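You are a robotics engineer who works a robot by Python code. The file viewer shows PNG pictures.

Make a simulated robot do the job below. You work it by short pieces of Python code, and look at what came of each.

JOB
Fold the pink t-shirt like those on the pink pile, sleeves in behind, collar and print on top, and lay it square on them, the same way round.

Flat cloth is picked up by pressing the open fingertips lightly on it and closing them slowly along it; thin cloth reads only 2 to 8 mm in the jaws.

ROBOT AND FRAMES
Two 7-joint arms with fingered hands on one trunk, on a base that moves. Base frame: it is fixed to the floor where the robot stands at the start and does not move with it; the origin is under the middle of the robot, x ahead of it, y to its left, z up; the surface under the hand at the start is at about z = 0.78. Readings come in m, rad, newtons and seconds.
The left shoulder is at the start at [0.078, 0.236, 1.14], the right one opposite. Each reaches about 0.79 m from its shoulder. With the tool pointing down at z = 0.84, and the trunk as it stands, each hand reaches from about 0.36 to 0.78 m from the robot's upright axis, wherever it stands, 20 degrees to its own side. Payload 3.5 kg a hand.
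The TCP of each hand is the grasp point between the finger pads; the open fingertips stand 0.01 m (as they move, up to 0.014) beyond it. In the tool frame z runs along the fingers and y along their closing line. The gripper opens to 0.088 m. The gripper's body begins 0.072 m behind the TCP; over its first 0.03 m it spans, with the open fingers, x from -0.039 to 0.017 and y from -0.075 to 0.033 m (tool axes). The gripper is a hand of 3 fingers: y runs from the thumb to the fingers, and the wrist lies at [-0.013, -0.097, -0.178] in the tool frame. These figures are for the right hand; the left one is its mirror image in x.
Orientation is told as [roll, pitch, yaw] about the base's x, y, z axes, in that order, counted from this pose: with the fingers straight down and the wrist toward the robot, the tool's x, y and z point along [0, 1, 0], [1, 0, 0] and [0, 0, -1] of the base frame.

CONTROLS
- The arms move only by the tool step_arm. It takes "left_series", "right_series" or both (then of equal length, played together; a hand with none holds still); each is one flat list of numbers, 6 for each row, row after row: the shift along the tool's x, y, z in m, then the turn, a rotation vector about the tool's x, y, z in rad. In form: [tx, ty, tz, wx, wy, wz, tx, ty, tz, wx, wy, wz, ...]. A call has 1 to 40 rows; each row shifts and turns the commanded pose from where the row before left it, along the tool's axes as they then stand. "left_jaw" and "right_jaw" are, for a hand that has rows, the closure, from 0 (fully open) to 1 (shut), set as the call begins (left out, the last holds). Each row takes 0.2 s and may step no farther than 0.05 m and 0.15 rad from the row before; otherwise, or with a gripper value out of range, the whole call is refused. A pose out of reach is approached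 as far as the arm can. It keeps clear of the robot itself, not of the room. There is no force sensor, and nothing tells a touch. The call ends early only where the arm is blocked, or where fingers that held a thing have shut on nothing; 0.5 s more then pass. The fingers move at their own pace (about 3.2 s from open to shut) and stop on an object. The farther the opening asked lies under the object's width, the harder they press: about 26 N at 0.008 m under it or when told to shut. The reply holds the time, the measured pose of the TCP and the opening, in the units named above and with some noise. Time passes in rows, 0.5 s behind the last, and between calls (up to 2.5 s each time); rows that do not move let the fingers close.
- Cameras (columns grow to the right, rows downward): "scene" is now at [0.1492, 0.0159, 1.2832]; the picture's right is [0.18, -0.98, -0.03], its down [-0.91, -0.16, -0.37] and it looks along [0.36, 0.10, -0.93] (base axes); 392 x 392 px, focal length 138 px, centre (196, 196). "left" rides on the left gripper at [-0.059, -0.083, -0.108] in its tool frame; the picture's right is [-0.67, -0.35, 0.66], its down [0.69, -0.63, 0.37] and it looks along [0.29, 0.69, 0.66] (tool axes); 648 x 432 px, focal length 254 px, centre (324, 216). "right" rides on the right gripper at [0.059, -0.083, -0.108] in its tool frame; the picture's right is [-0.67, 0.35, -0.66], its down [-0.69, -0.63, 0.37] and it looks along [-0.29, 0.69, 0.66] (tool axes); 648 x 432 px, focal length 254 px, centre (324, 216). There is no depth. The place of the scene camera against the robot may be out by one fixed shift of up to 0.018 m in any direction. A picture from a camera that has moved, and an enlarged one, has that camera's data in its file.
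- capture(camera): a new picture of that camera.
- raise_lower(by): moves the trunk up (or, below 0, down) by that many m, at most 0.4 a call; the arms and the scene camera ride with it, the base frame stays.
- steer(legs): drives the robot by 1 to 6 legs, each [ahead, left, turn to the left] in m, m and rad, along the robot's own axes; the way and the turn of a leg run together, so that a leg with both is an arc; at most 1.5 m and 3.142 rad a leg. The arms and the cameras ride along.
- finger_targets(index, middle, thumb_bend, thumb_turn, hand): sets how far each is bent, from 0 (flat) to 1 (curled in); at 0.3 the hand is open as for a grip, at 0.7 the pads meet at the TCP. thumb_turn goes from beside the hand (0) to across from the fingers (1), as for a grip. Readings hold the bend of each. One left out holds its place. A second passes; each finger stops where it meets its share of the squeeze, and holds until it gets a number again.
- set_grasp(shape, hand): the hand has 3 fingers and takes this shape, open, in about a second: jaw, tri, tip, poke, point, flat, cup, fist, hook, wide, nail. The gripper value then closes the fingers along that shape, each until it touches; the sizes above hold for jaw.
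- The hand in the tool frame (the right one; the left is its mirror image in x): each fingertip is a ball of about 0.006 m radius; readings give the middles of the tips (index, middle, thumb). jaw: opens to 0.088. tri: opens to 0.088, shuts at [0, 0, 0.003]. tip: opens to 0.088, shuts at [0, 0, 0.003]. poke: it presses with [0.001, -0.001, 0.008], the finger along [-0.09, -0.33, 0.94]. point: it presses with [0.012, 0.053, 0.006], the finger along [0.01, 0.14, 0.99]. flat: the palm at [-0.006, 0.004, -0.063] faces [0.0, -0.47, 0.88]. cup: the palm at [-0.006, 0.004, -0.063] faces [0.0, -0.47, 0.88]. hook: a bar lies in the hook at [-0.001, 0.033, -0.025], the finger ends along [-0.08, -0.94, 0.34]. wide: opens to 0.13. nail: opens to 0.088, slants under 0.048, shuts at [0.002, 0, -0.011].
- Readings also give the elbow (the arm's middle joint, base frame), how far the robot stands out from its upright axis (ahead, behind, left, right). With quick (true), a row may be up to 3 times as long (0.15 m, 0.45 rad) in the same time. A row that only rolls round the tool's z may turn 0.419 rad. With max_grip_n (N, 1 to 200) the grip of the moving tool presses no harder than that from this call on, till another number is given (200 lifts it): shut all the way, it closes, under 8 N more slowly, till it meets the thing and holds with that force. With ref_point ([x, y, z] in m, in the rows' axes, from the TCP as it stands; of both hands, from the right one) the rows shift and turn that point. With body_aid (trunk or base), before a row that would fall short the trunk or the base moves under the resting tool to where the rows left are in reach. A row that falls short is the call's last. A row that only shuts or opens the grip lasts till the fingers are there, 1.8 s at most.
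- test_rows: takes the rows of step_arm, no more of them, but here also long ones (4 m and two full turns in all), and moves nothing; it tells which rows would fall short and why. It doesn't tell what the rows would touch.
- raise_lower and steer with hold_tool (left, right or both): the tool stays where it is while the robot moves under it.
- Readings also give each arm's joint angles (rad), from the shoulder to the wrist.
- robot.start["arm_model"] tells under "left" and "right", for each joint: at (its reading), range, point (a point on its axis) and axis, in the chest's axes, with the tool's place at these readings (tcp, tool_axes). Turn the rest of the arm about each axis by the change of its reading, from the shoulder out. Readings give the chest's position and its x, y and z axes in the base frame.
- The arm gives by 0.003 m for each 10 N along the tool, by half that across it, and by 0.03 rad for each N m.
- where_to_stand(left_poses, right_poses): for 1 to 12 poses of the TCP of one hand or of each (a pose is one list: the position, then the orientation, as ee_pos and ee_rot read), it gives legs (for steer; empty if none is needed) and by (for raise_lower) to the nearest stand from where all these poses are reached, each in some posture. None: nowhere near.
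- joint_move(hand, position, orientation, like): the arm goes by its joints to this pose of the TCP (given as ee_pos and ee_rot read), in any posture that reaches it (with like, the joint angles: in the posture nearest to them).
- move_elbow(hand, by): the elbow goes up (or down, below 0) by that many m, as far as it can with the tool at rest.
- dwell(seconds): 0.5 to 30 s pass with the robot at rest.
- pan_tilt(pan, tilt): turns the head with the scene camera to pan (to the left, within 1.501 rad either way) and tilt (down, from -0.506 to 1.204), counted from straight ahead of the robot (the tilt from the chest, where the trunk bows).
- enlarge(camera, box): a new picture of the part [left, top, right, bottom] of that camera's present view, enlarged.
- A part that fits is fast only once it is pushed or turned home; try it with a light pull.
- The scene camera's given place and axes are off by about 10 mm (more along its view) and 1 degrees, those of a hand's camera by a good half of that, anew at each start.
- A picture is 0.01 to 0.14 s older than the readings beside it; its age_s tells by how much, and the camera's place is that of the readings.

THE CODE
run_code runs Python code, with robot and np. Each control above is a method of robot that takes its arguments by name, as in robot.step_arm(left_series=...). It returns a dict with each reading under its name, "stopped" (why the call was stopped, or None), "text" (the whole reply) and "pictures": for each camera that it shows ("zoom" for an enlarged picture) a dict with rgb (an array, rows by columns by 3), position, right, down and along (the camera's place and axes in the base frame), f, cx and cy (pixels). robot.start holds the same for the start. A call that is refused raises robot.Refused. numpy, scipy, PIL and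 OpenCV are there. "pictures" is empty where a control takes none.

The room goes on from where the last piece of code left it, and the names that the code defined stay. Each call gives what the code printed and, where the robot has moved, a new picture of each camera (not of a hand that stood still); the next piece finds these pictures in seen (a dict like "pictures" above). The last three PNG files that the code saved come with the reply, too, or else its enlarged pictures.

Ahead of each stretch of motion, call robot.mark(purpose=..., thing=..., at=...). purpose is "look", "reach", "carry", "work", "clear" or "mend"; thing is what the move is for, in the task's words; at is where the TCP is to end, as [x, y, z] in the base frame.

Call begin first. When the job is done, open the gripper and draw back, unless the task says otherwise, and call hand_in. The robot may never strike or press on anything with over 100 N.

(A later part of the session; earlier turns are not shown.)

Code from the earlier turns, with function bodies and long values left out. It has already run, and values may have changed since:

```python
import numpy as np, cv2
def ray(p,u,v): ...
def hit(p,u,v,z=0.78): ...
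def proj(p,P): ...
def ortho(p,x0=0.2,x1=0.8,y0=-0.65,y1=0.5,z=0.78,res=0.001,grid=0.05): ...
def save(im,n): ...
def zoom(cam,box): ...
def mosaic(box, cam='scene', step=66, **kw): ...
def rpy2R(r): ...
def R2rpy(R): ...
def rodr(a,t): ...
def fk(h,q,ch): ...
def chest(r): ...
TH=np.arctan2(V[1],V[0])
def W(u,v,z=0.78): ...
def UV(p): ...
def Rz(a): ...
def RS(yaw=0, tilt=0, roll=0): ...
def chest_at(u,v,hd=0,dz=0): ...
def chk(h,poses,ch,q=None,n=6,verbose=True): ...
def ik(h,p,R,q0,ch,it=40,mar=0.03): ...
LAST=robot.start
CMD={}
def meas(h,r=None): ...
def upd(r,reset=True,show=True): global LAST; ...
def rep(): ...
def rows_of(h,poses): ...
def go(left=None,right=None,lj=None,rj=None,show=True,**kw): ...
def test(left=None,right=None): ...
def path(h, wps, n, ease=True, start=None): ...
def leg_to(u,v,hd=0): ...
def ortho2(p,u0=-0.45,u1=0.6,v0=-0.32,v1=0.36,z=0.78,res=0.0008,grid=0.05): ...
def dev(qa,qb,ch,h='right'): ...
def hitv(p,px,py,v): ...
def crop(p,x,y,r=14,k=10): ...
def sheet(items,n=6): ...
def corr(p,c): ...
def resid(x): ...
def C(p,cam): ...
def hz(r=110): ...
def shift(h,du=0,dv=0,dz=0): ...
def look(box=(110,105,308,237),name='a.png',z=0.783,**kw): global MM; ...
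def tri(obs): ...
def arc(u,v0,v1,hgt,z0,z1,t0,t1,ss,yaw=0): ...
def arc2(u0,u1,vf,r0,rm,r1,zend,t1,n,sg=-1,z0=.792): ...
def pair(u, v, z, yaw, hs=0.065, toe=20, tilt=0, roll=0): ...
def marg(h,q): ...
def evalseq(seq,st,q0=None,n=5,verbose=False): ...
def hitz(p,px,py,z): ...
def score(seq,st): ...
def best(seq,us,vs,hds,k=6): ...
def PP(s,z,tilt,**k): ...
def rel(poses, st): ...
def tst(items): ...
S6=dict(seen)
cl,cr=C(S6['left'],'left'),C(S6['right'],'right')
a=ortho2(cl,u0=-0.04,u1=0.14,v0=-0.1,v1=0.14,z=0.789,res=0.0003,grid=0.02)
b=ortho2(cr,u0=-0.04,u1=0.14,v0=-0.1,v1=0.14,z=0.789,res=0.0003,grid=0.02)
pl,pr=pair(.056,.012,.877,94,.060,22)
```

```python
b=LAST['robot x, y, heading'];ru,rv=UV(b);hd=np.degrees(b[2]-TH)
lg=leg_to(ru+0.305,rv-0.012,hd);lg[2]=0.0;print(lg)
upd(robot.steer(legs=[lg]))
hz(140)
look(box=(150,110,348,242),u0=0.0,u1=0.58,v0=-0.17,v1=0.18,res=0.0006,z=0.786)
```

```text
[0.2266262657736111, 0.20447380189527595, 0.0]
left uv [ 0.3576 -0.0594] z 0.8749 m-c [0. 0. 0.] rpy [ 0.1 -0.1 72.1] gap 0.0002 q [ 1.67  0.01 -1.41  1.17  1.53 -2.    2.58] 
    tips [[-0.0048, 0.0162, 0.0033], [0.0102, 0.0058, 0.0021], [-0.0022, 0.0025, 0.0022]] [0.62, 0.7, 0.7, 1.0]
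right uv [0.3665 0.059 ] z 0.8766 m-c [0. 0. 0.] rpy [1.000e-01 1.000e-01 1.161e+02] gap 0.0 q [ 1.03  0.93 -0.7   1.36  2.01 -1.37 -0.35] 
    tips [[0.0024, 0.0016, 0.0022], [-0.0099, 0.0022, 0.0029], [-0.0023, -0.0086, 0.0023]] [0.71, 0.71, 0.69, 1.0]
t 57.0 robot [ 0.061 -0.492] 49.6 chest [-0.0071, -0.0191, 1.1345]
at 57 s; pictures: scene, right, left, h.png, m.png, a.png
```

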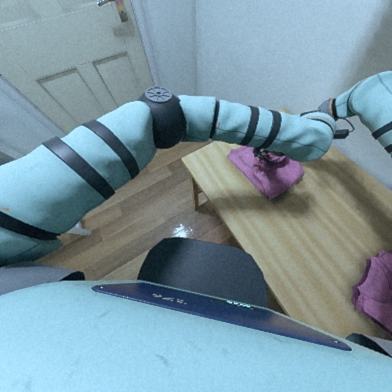

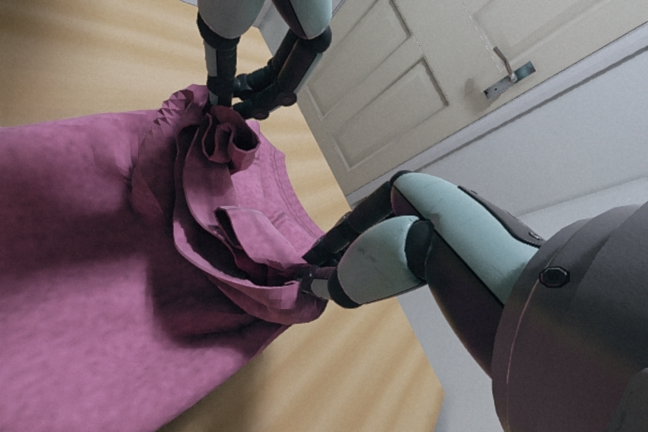

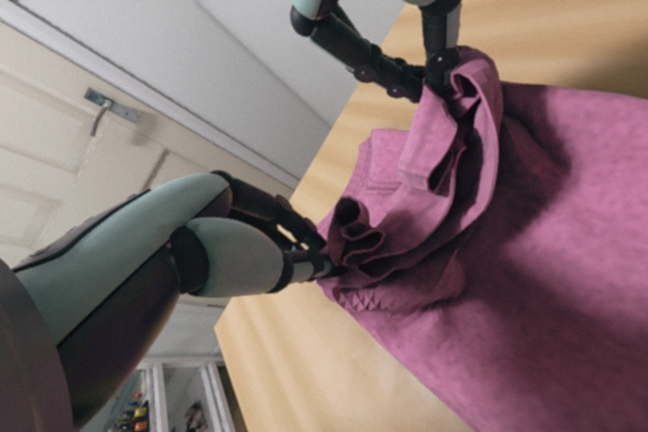

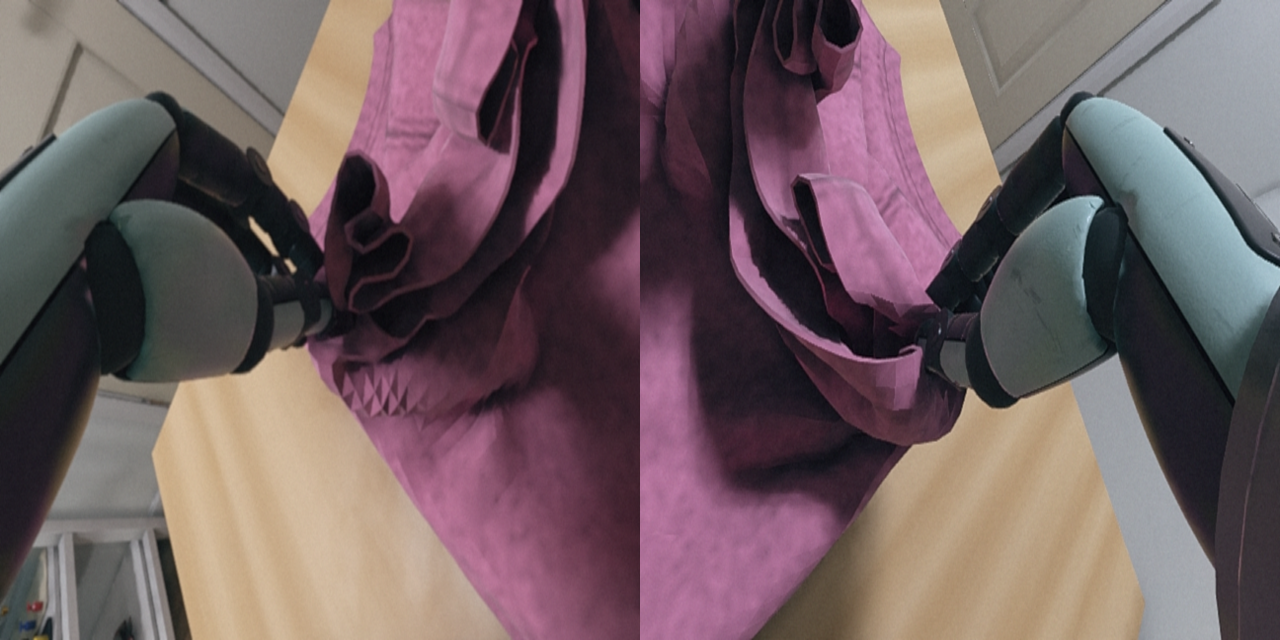

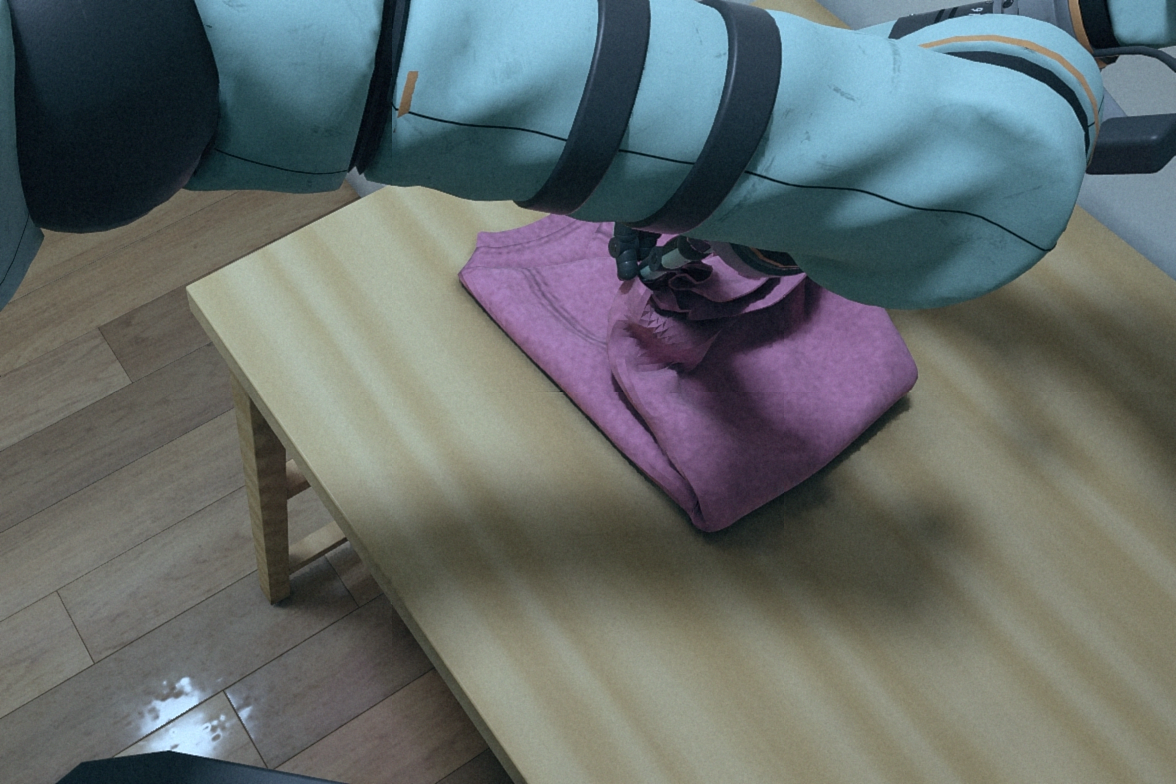

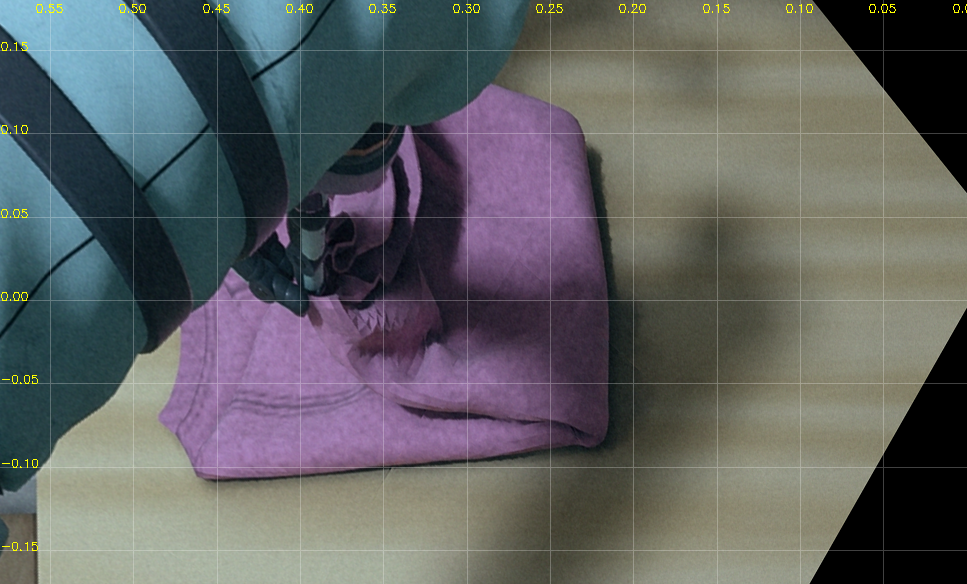

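```python
pl,pr=pair(.402,-.008,.816,93,.072,18,-12)
L=path('left',[pl],6);R_=path('right',[pr],6)
test(L,R_)
go(L,R_)
hz(140)
look(box=(150,110,348,242),u0=0.1,u1=0.58,v0=-0.17,v1=0.18,res=0.0005,z=0.79)
```

```text
every row is in reach
left fingertips at the last pose, as now bent (base frame): [[0.461, 0.215, 0.811], [0.443, 0.214, 0.813], [0.453, 0.206, 0.815]]
right fingertips at the last pose, as now bent (base frame): [[0.589, 0.181, 0.814], [0.6, 0.183, 0.813], [0.594, 0.17, 0.815]]
left uv [ 0.397 -0.08 ] z 0.8164 m-c [-0.3 -1.2  0.4] rpy [-3.8 11.4 74.7] gap 0.0 q [ 1.5   0.15 -1.37  1.2   1.44 -1.77  2.42] 
    tips [[-0.0048, 0.0162, 0.0033], [0.0102, 0.0058, 0.0021], [-0.0019, 0.0041, 0.0016]] [0.61, 0.7, 0.32, 1.0]
right uv [0.4046 0.0637] z 0.8168 m-c [-0.4 -1.1  0.8] rpy [  3.5  11.3 111.4] gap 0.0 q [ 1.18  0.69 -0.84  0.96  1.9  -1.44 -0.3 ] 
    tips [[0.0024, 0.0016, 0.0022], [-0.0099, 0.0022, 0.0029], [-0.0023, -0.0086, 0.0023]] [0.71, 0.71, 0.69, 1.0]
t 59.1 robot [ 0.061 -0.492] 49.6 chest [-0.0077, -0.0199, 1.1346]
at 59 s; pictures: scene, right, left, h.png, m.png, a.png
```

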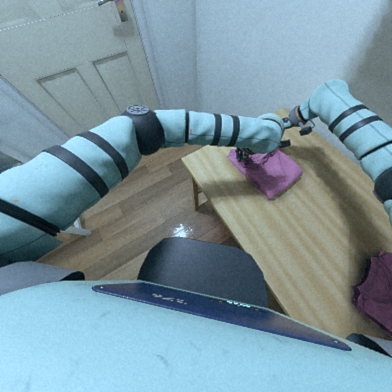

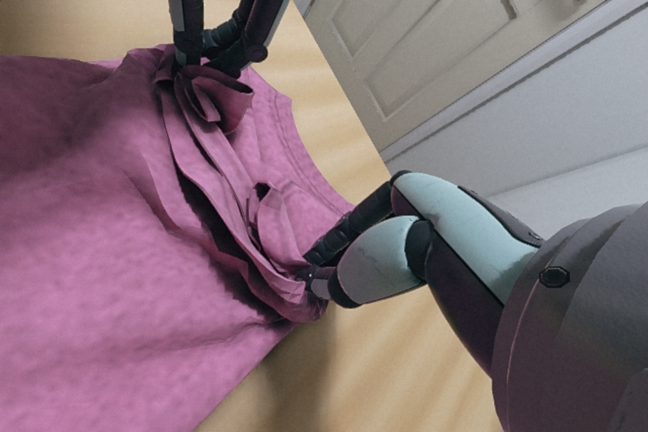

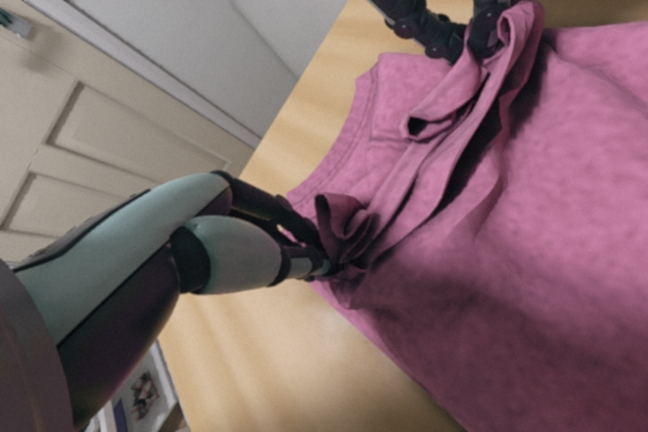

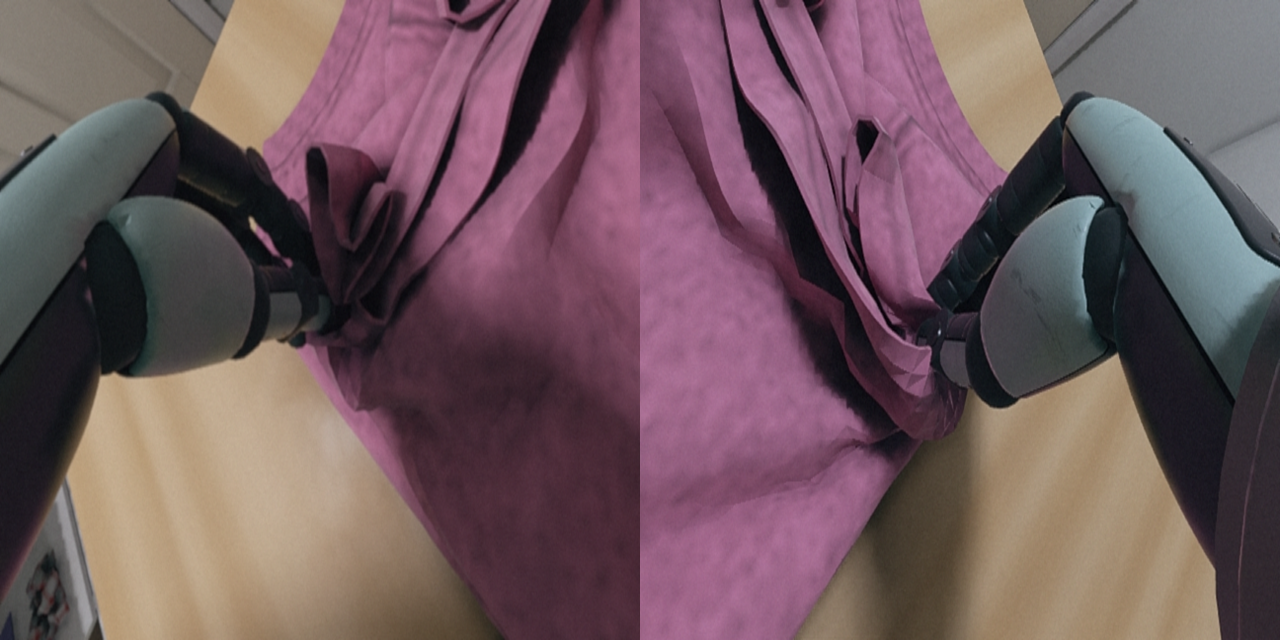

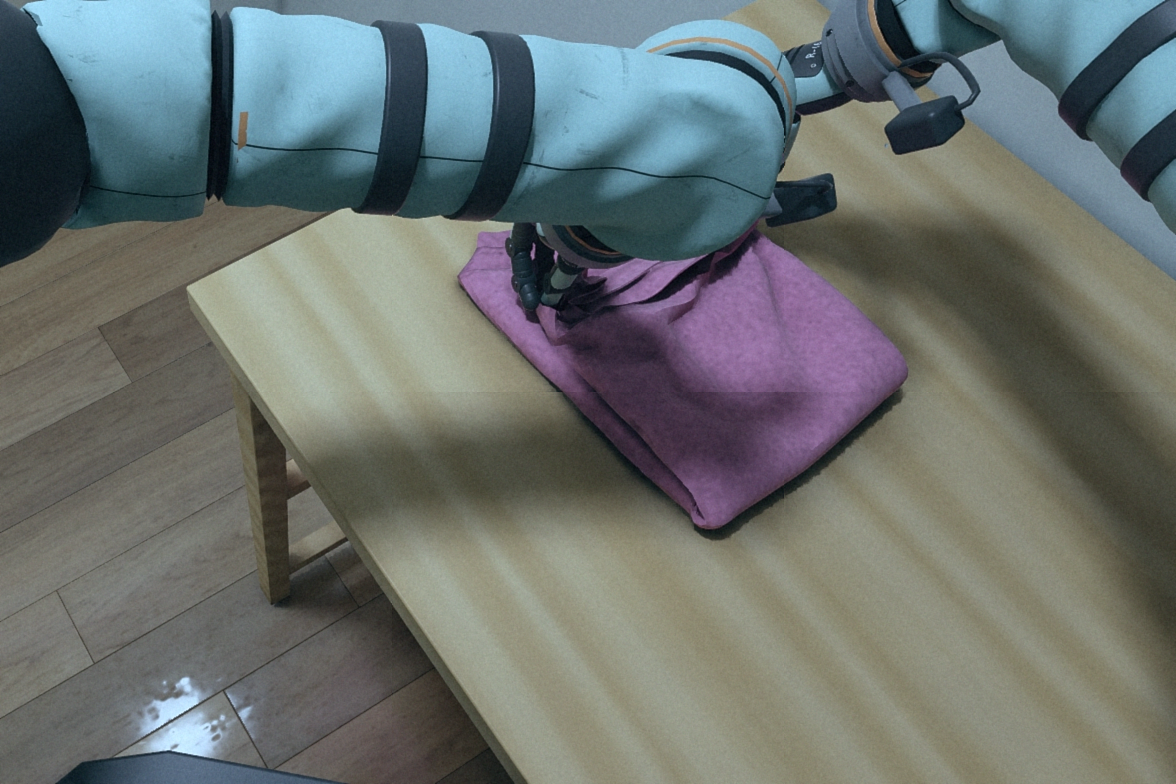

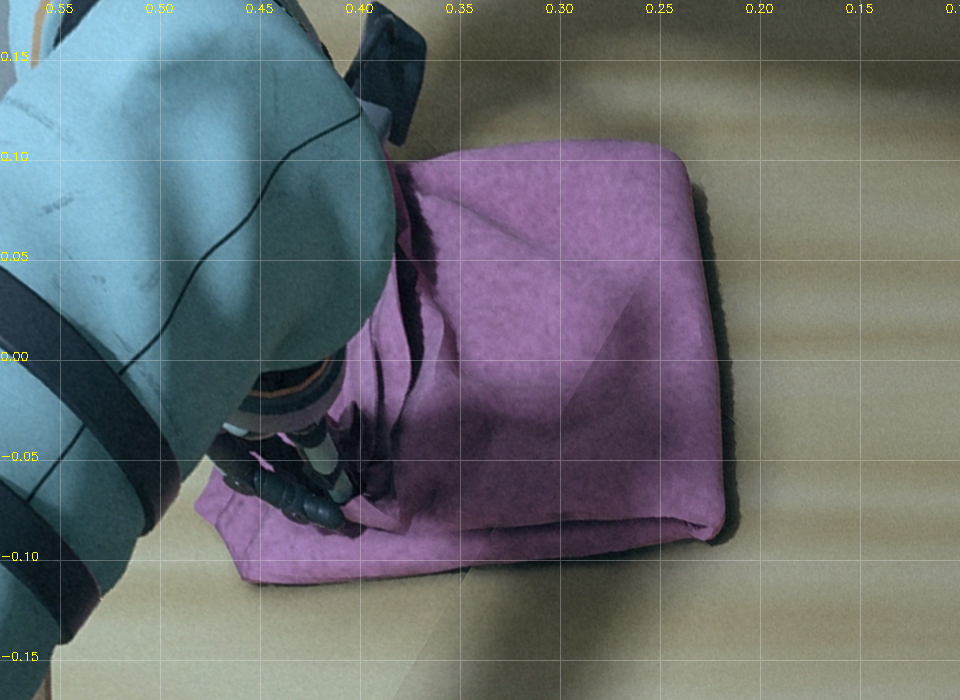

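```python
pl,pr=pair(.416,-.020,.812,93,.072,18,-12)
go(path('left',[pl],3),path('right',[pr],3),show=False)
pl,pr=pair(.436,-.021,.810,93,.070,15,0)
L=path('left',[pl],5,ease=False);R_=path('right',[pr],5,ease=False)
robot.mark(purpose='work',thing='smooth the hem of the pink t-shirt',at=list(pr[0]))
go(L,R_,lj=0.6,rj=0.6)
hz(140)
look(box=(150,110,348,242),u0=0.1,u1=0.58,v0=-0.17,v1=0.18,res=0.0005,z=0.795)
```

```text
left uv [ 0.4319 -0.0906] z 0.8102 m-c [ 0.2 -0.5  0.2] rpy [ 0.  -0.1 77.8] gap 0.0338 q [ 1.51  0.14 -1.46  1.19  1.37 -1.88  2.54] 
    tips [[-0.0053, 0.024, 0.0027], [0.0094, 0.0234, 0.0033], [-0.0001, -0.0242, 0.0033]] [0.54, 0.54, 0.56, 1.0]
right uv [0.4384 0.0485] z 0.8107 m-c [-0.7 -1.2  0.7] rpy [ -0.2   0.  108.2] gap 0.0364 q [ 1.09  0.68 -0.78  1.06  1.78 -1.18 -0.36] 
    tips [[0.0043, 0.0243, 0.0029], [-0.0098, 0.0242, 0.0027], [-0.0002, -0.0245, 0.0024]] [0.54, 0.54, 0.52, 1.0]
t 61.8 robot [ 0.061 -0.492] 49.6 chest [-0.0076, -0.0198, 1.1346]
at 63 s; pictures: scene, right, left, h.png, m.png, a.png
```

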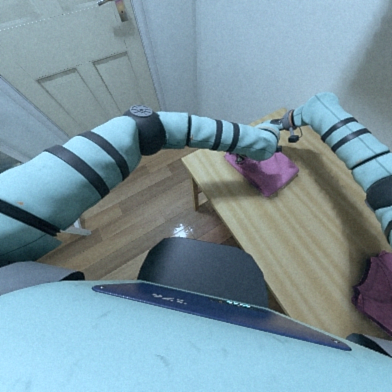

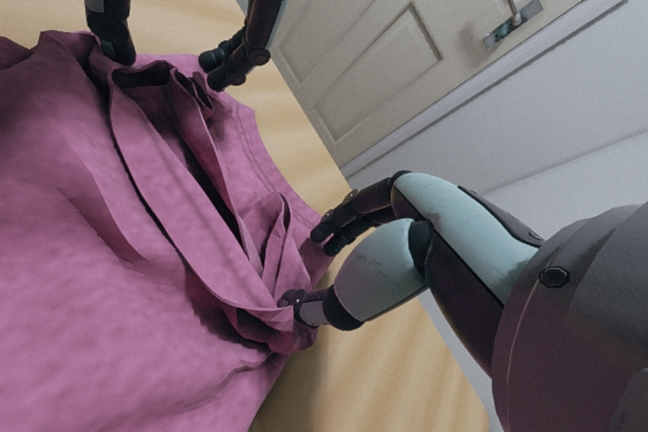

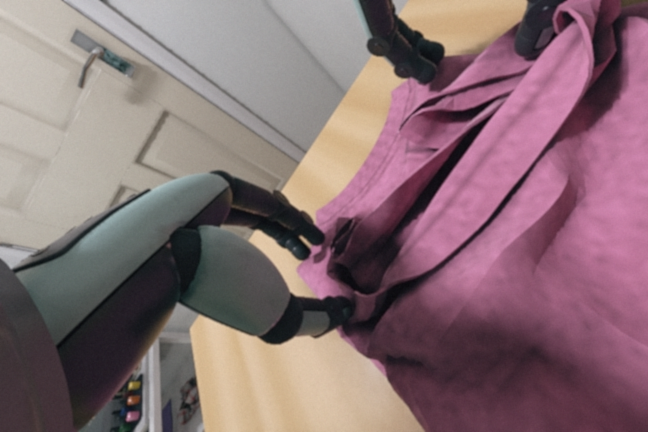

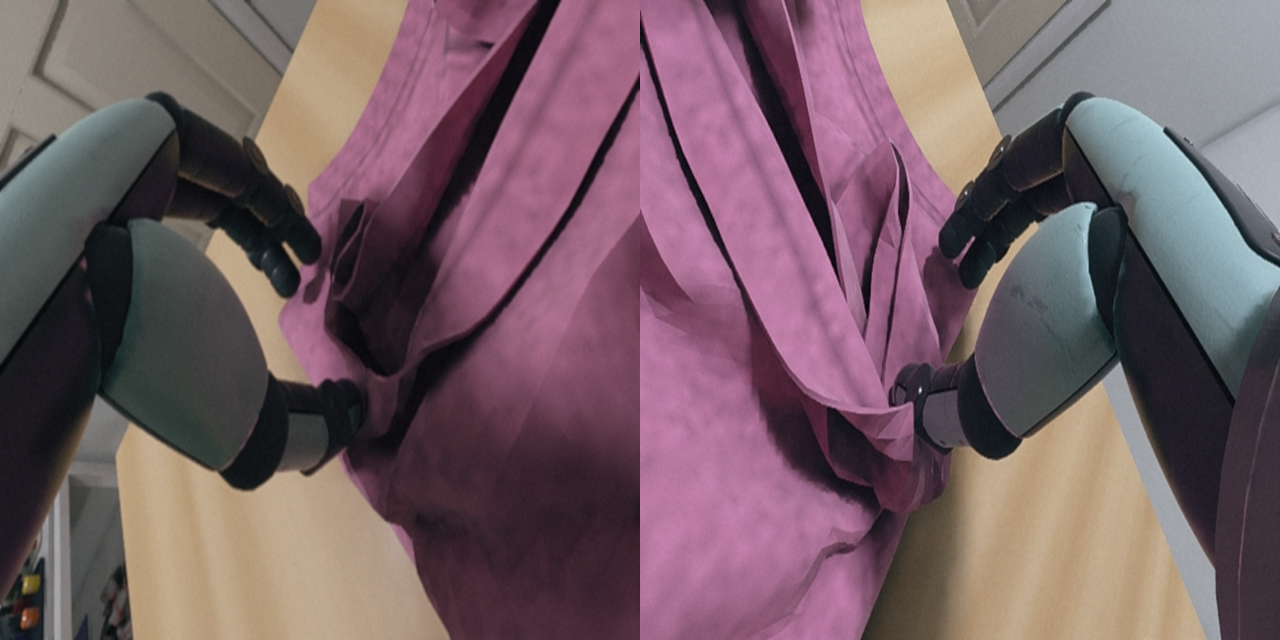

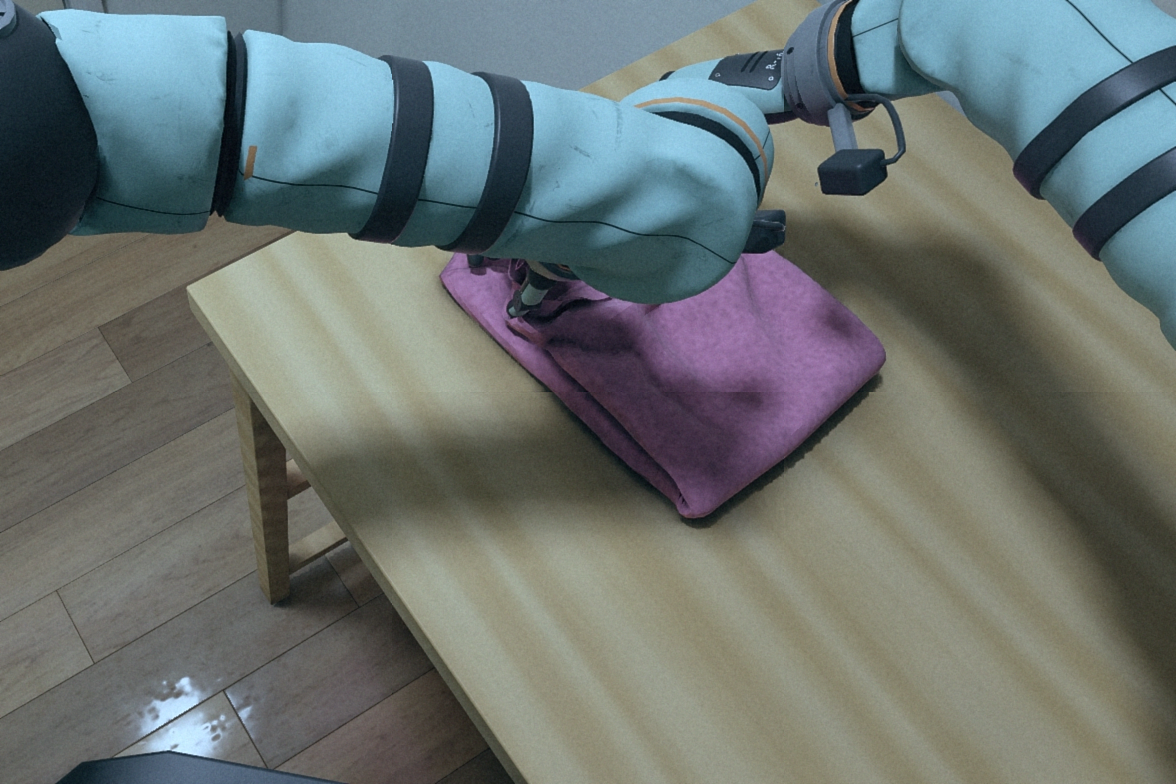

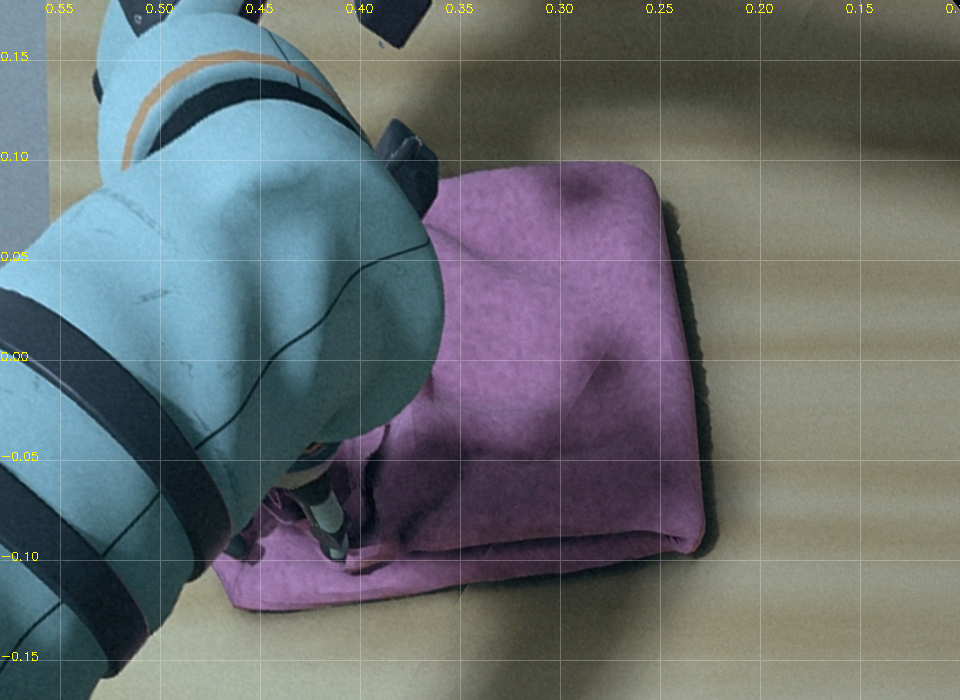

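```python
def stereo(z,u0=0.28,u1=0.52,v0=-0.16,v1=0.12,res=0.00035,name='a.png',S_=None):
    S_=S_ or seen;ims=[]
    for h in ('left','right'):
        im=ortho2(C(S_[h],h),u0=u0,u1=u1,v0=v0,v1=v1,z=z,res=res,grid=0.02)
        for g in ('left','right'):
            p,R=meas(g)
            for t in LAST[g+'_fingertips']:
                u,v=UV(p+R@np.array(t));cv2.circle(im,(int((u1-u)/res),int((v1-v)/res)),int(0.006/res),(0,255,0),1)
        ims.append(im)
    save(np.hstack(ims),name)
stereo(0.803);stereo(0.812,name='b.png');stereo(0.79,name='c.png')
```

```text
at 63 s; pictures: a.png, b.png, c.png
```

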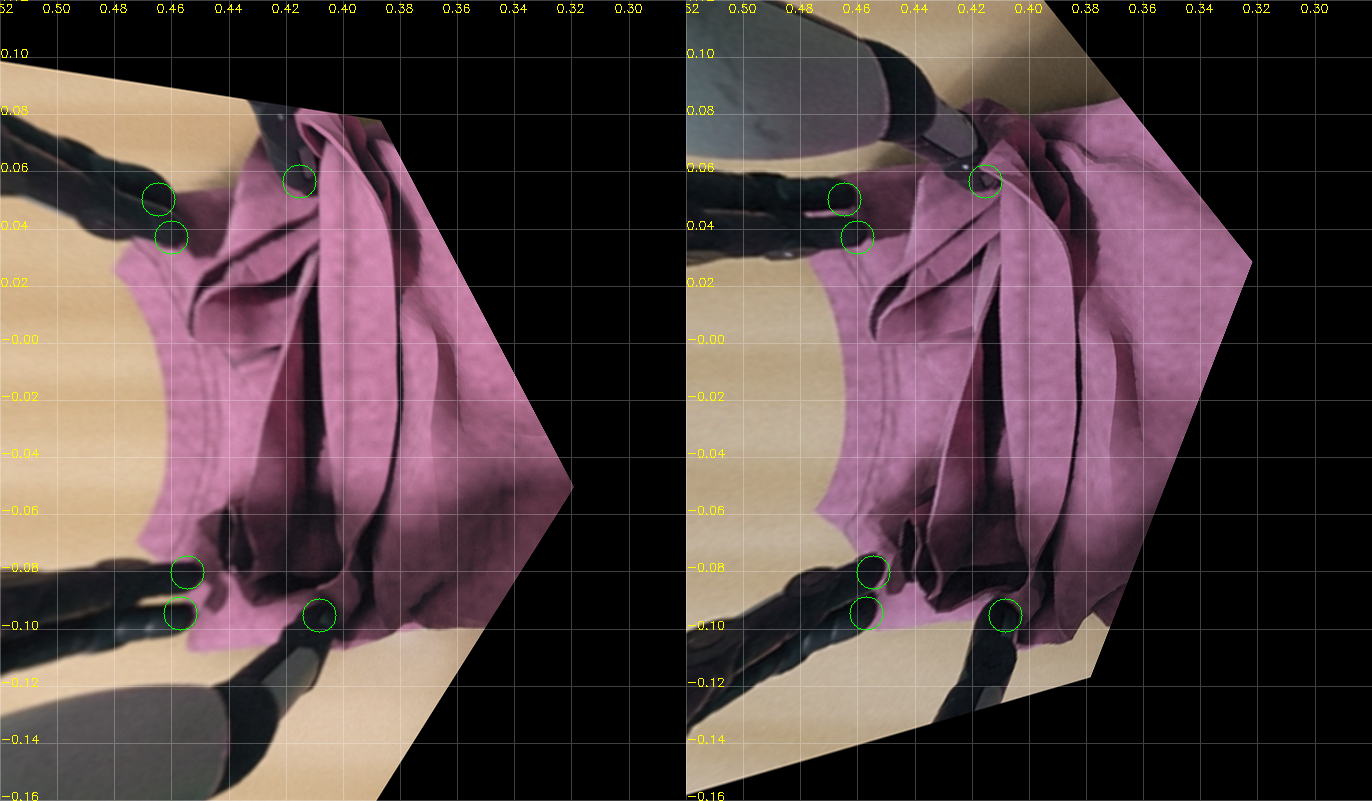

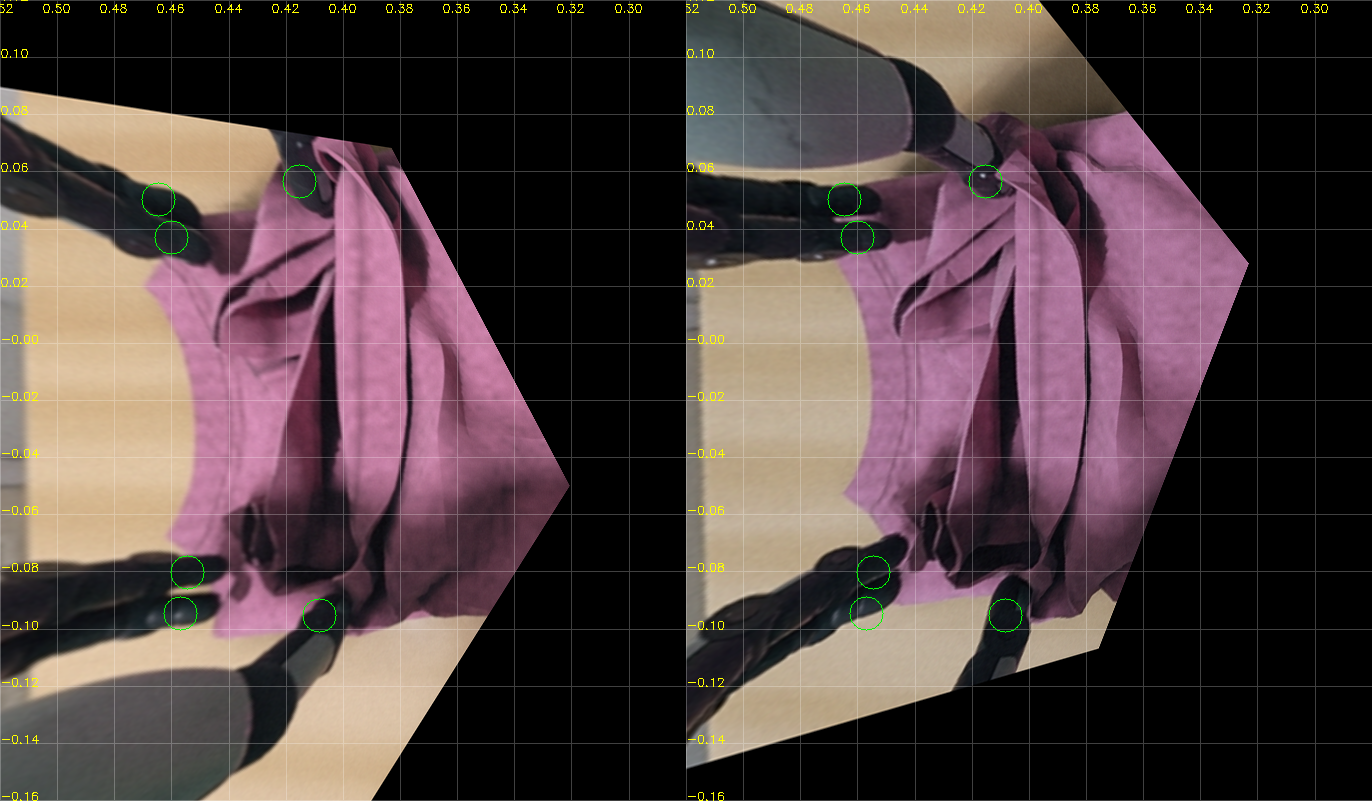

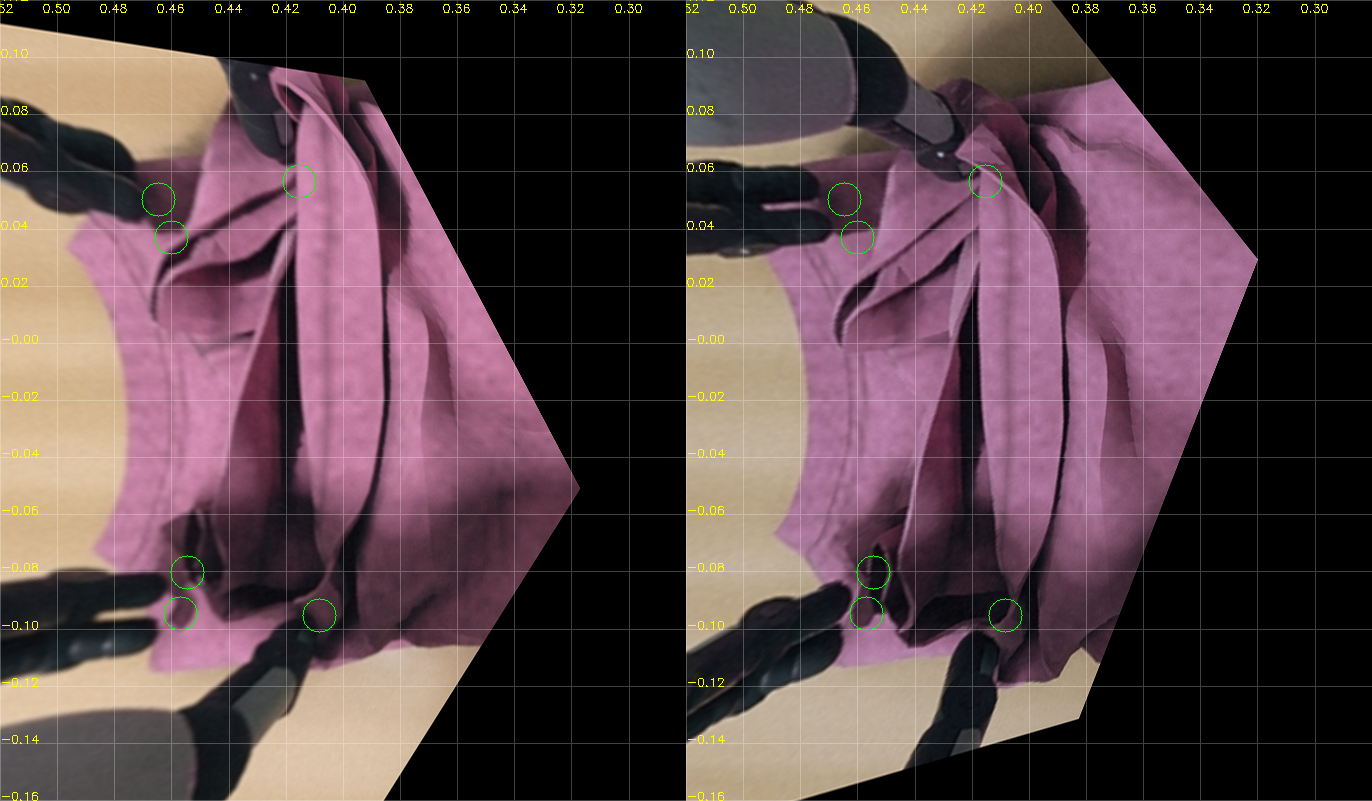

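```python
def ppath(wps,n,ease=True):
    return path('left',[w[0] for w in wps],n,ease),path('right',[w[1] for w in wps],n,ease)
L,R_=ppath([pair(.436,-.019,.838,93,.064,18,8),pair(.385,-.012,.836,93,.052,25,15),pair(.374,-.011,.8135,93,.051,25,15)],9)
L2,R2=ppath([pair(.374,-.011,.8135,93,.051,25,15),pair(.47,-.02,.81,93,.058,20,15)],8)
test(L+L2[-2:],R_+R2[-2:])
go(L,R_)
hz(140)
```

```text
every row is in reach
left fingertips at the last pose, as now bent (base frame): [[0.483, 0.289, 0.813], [0.471, 0.296, 0.815], [0.455, 0.252, 0.802]]
right fingertips at the last pose, as now bent (base frame): [[0.571, 0.274, 0.813], [0.585, 0.276, 0.815], [0.585, 0.227, 0.803]]
left uv [ 0.3706 -0.062 ] z 0.8141 m-c [-0.2 -0.7  0.6] rpy [  6.5 -13.6  67.3] gap 0.0338 q [ 1.57 -0.12 -1.59  1.03  1.28 -1.98  2.55] 
    tips [[-0.0053, 0.024, 0.0027], [0.0094, 0.0234, 0.0033], [-0.0001, -0.0242, 0.0033]] [0.54, 0.54, 0.56, 1.0]
right uv [0.3751 0.0392] z 0.8138 m-c [-1.1 -1.3  0.3] rpy [ -6.5 -13.4 118.7] gap 0.0364 q [ 0.78  0.83 -0.56  1.39  1.92 -1.07 -0.72] 
    tips [[0.0043, 0.0243, 0.0029], [-0.0098, 0.0242, 0.0027], [-0.0002, -0.0245, 0.0024]] [0.54, 0.54, 0.52, 1.0]
t 68.0 robot [ 0.061 -0.492] 49.6 chest [-0.008, -0.0206, 1.1349]
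at 68 s; pictures: scene, right, left, h.png
```

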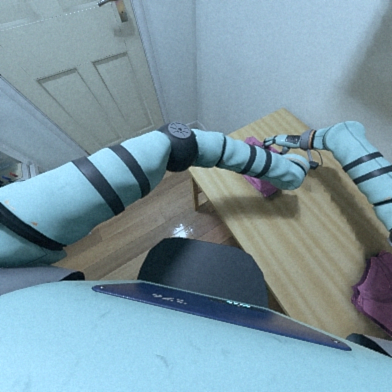

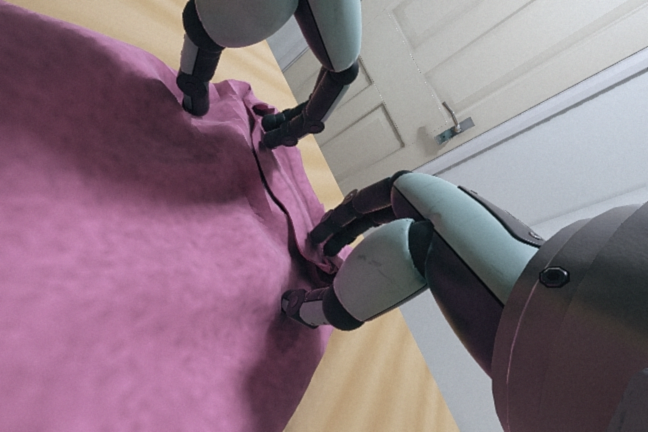

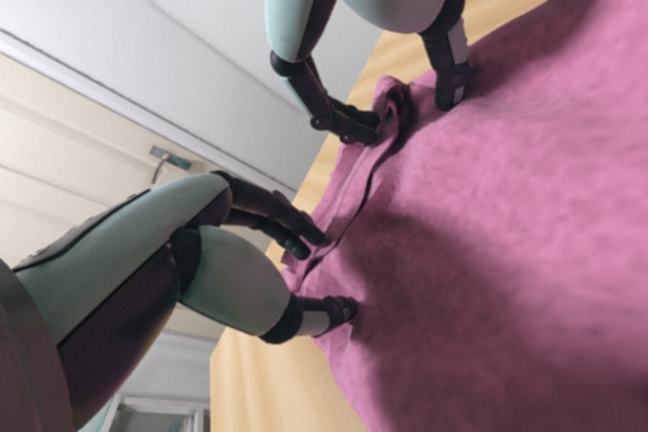

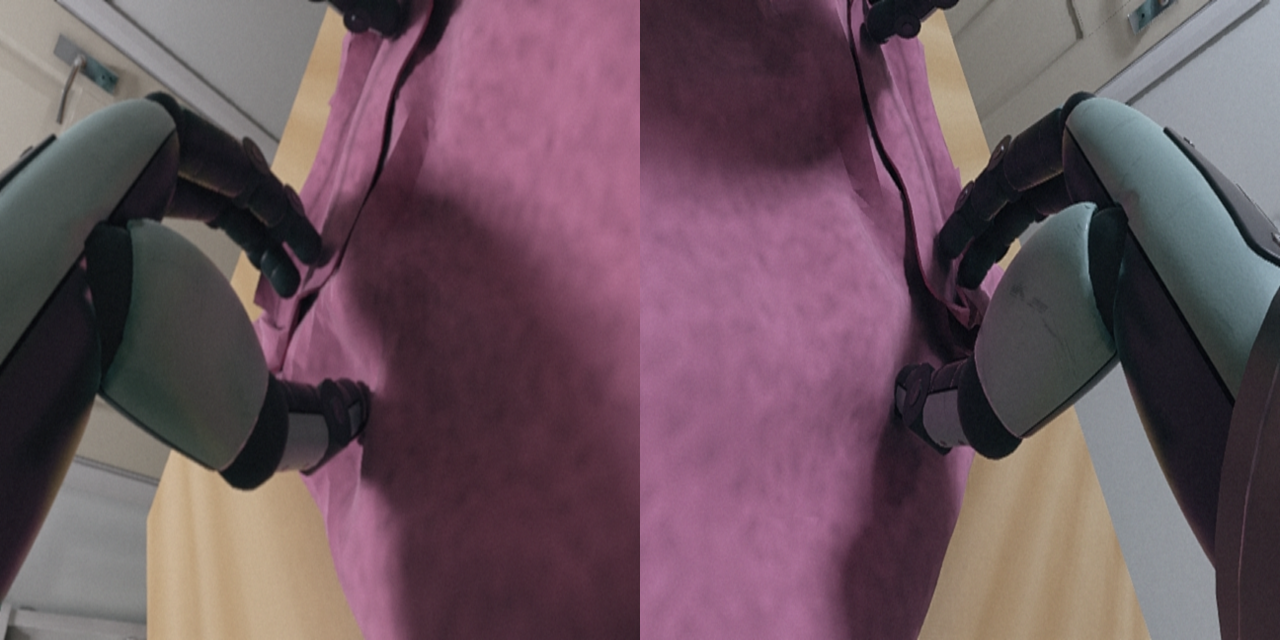

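```python
L,R_=ppath([pair(.435,-.016,.8135,93,.056,22,15)],7,ease=False)
go(L,R_)
hz(140);stereo(0.80,u0=0.3,u1=0.56)
```

```text
left uv [ 0.4313 -0.0716] z 0.8135 m-c [ 0.2 -0.8  0. ] rpy [  5.8 -14.   70.1] gap 0.0338 q [ 1.55  0.01 -1.58  1.08  1.24 -1.92  2.51] 
    tips [[-0.0053, 0.024, 0.0027], [0.0094, 0.0234, 0.0033], [-0.0001, -0.0242, 0.0033]] [0.54, 0.54, 0.55, 1.0]
right uv [0.4369 0.0395] z 0.8141 m-c [-0.7 -0.9  0.6] rpy [ -5.9 -14.1 115.7] gap 0.0341 q [ 0.92  0.69 -0.61  1.18  1.86 -1.04 -0.71] 
    tips [[0.0043, 0.0243, 0.0029], [-0.0098, 0.0242, 0.0027], [0.0003, -0.0239, 0.0028]] [0.54, 0.54, 0.56, 1.0]
t 70.0 robot [ 0.061 -0.492] 49.6 chest [-0.0078, -0.02, 1.1349]
at 70 s; pictures: scene, right, left, h.png, a.png
```

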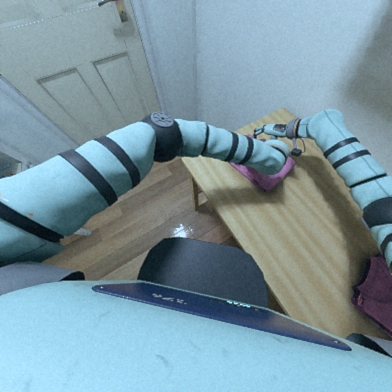

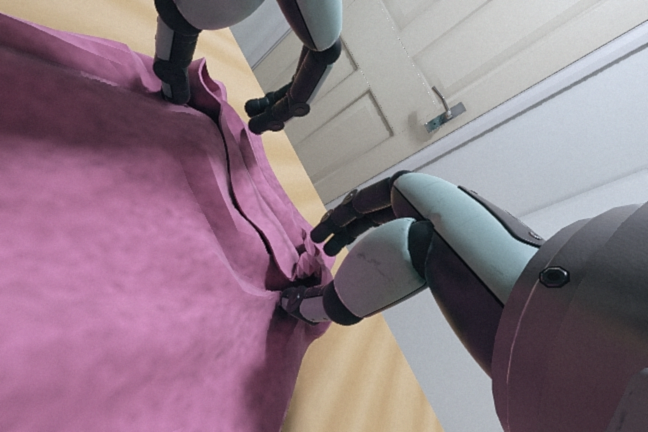

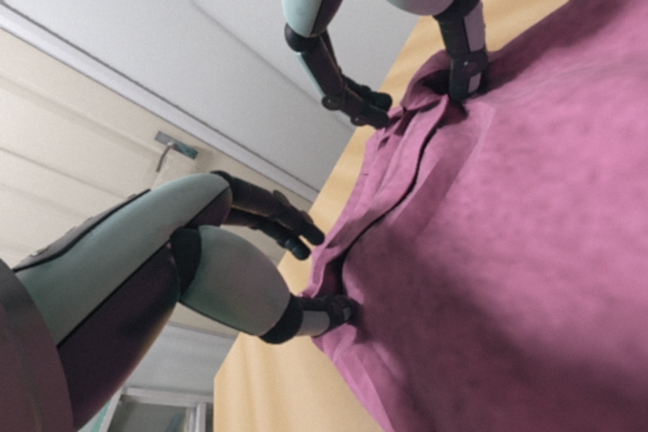

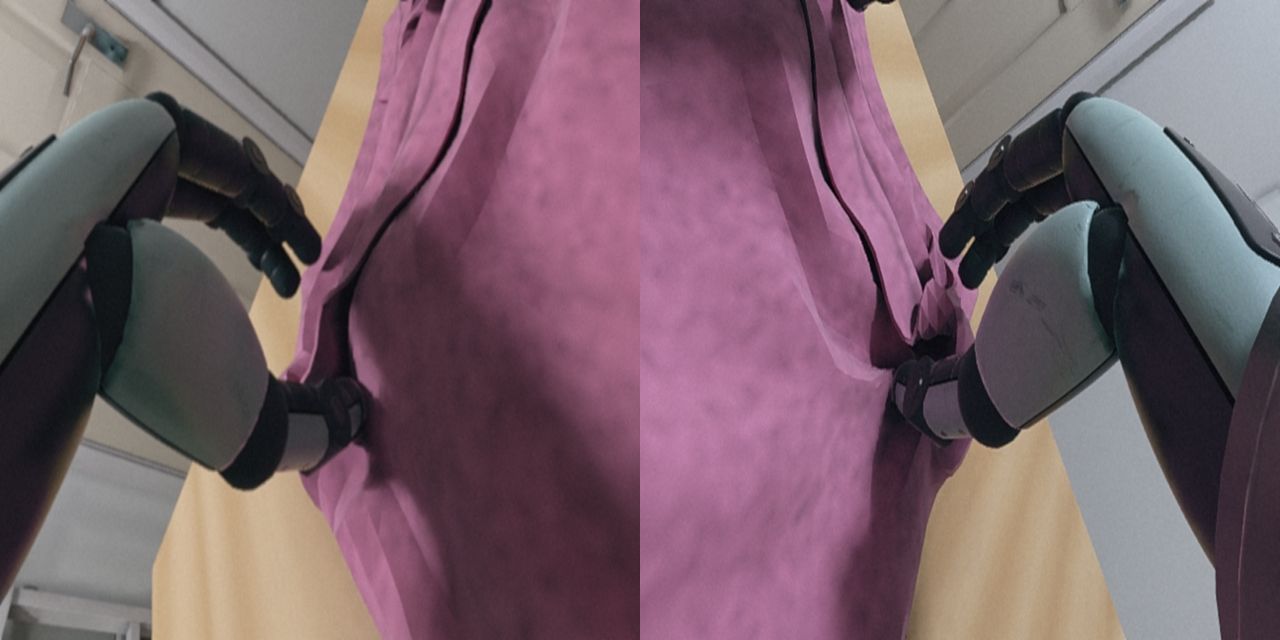

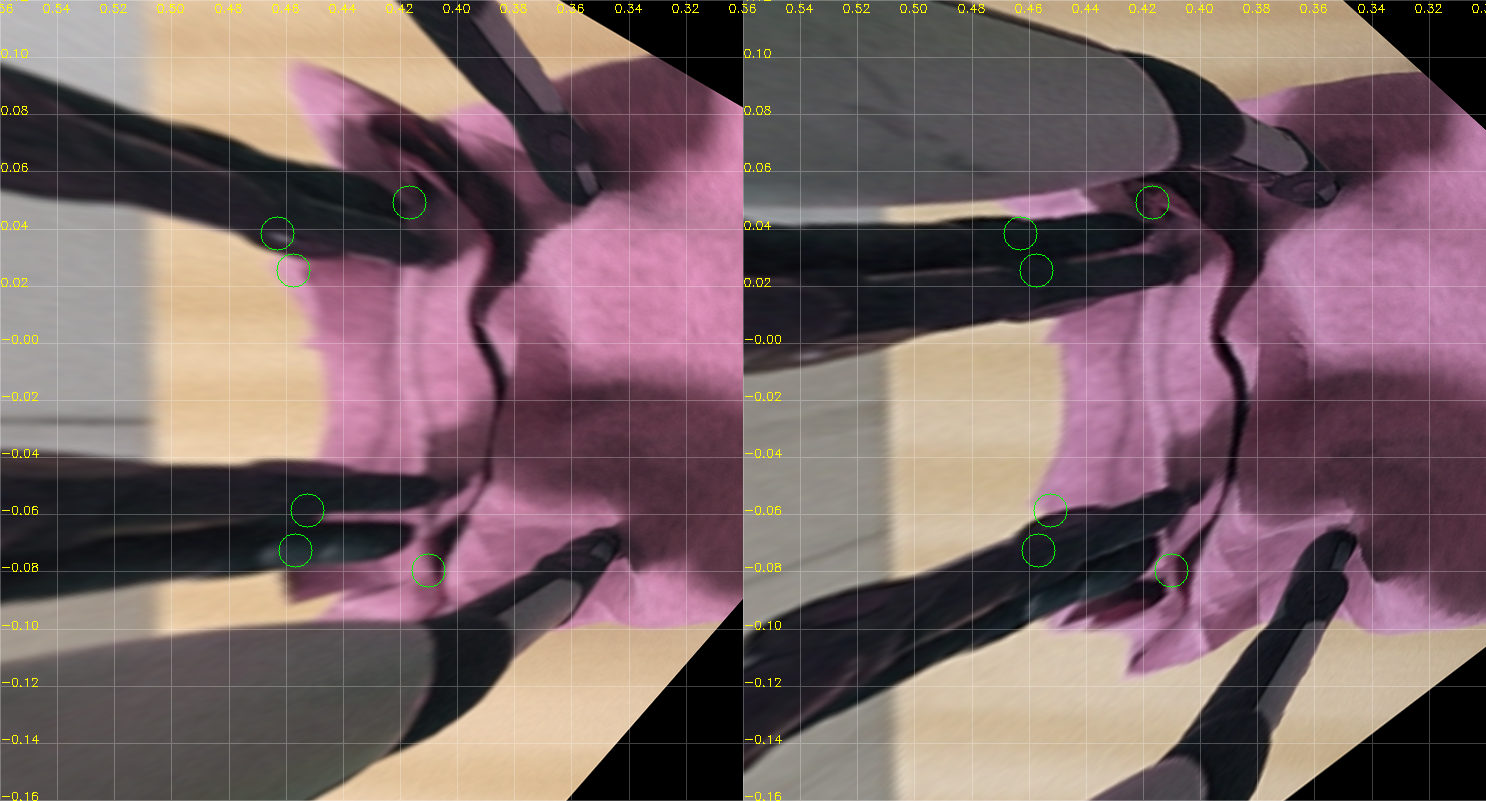

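```python
stereo(0.80,u0=0.3,u1=0.56,S_=LAST['pictures'],name='b.png')
look(box=(150,110,348,242),u0=0.1,u1=0.58,v0=-0.17,v1=0.18,res=0.0005,z=0.79)
```

```text
at 73 s; pictures: b.png, m.png, a.png
```

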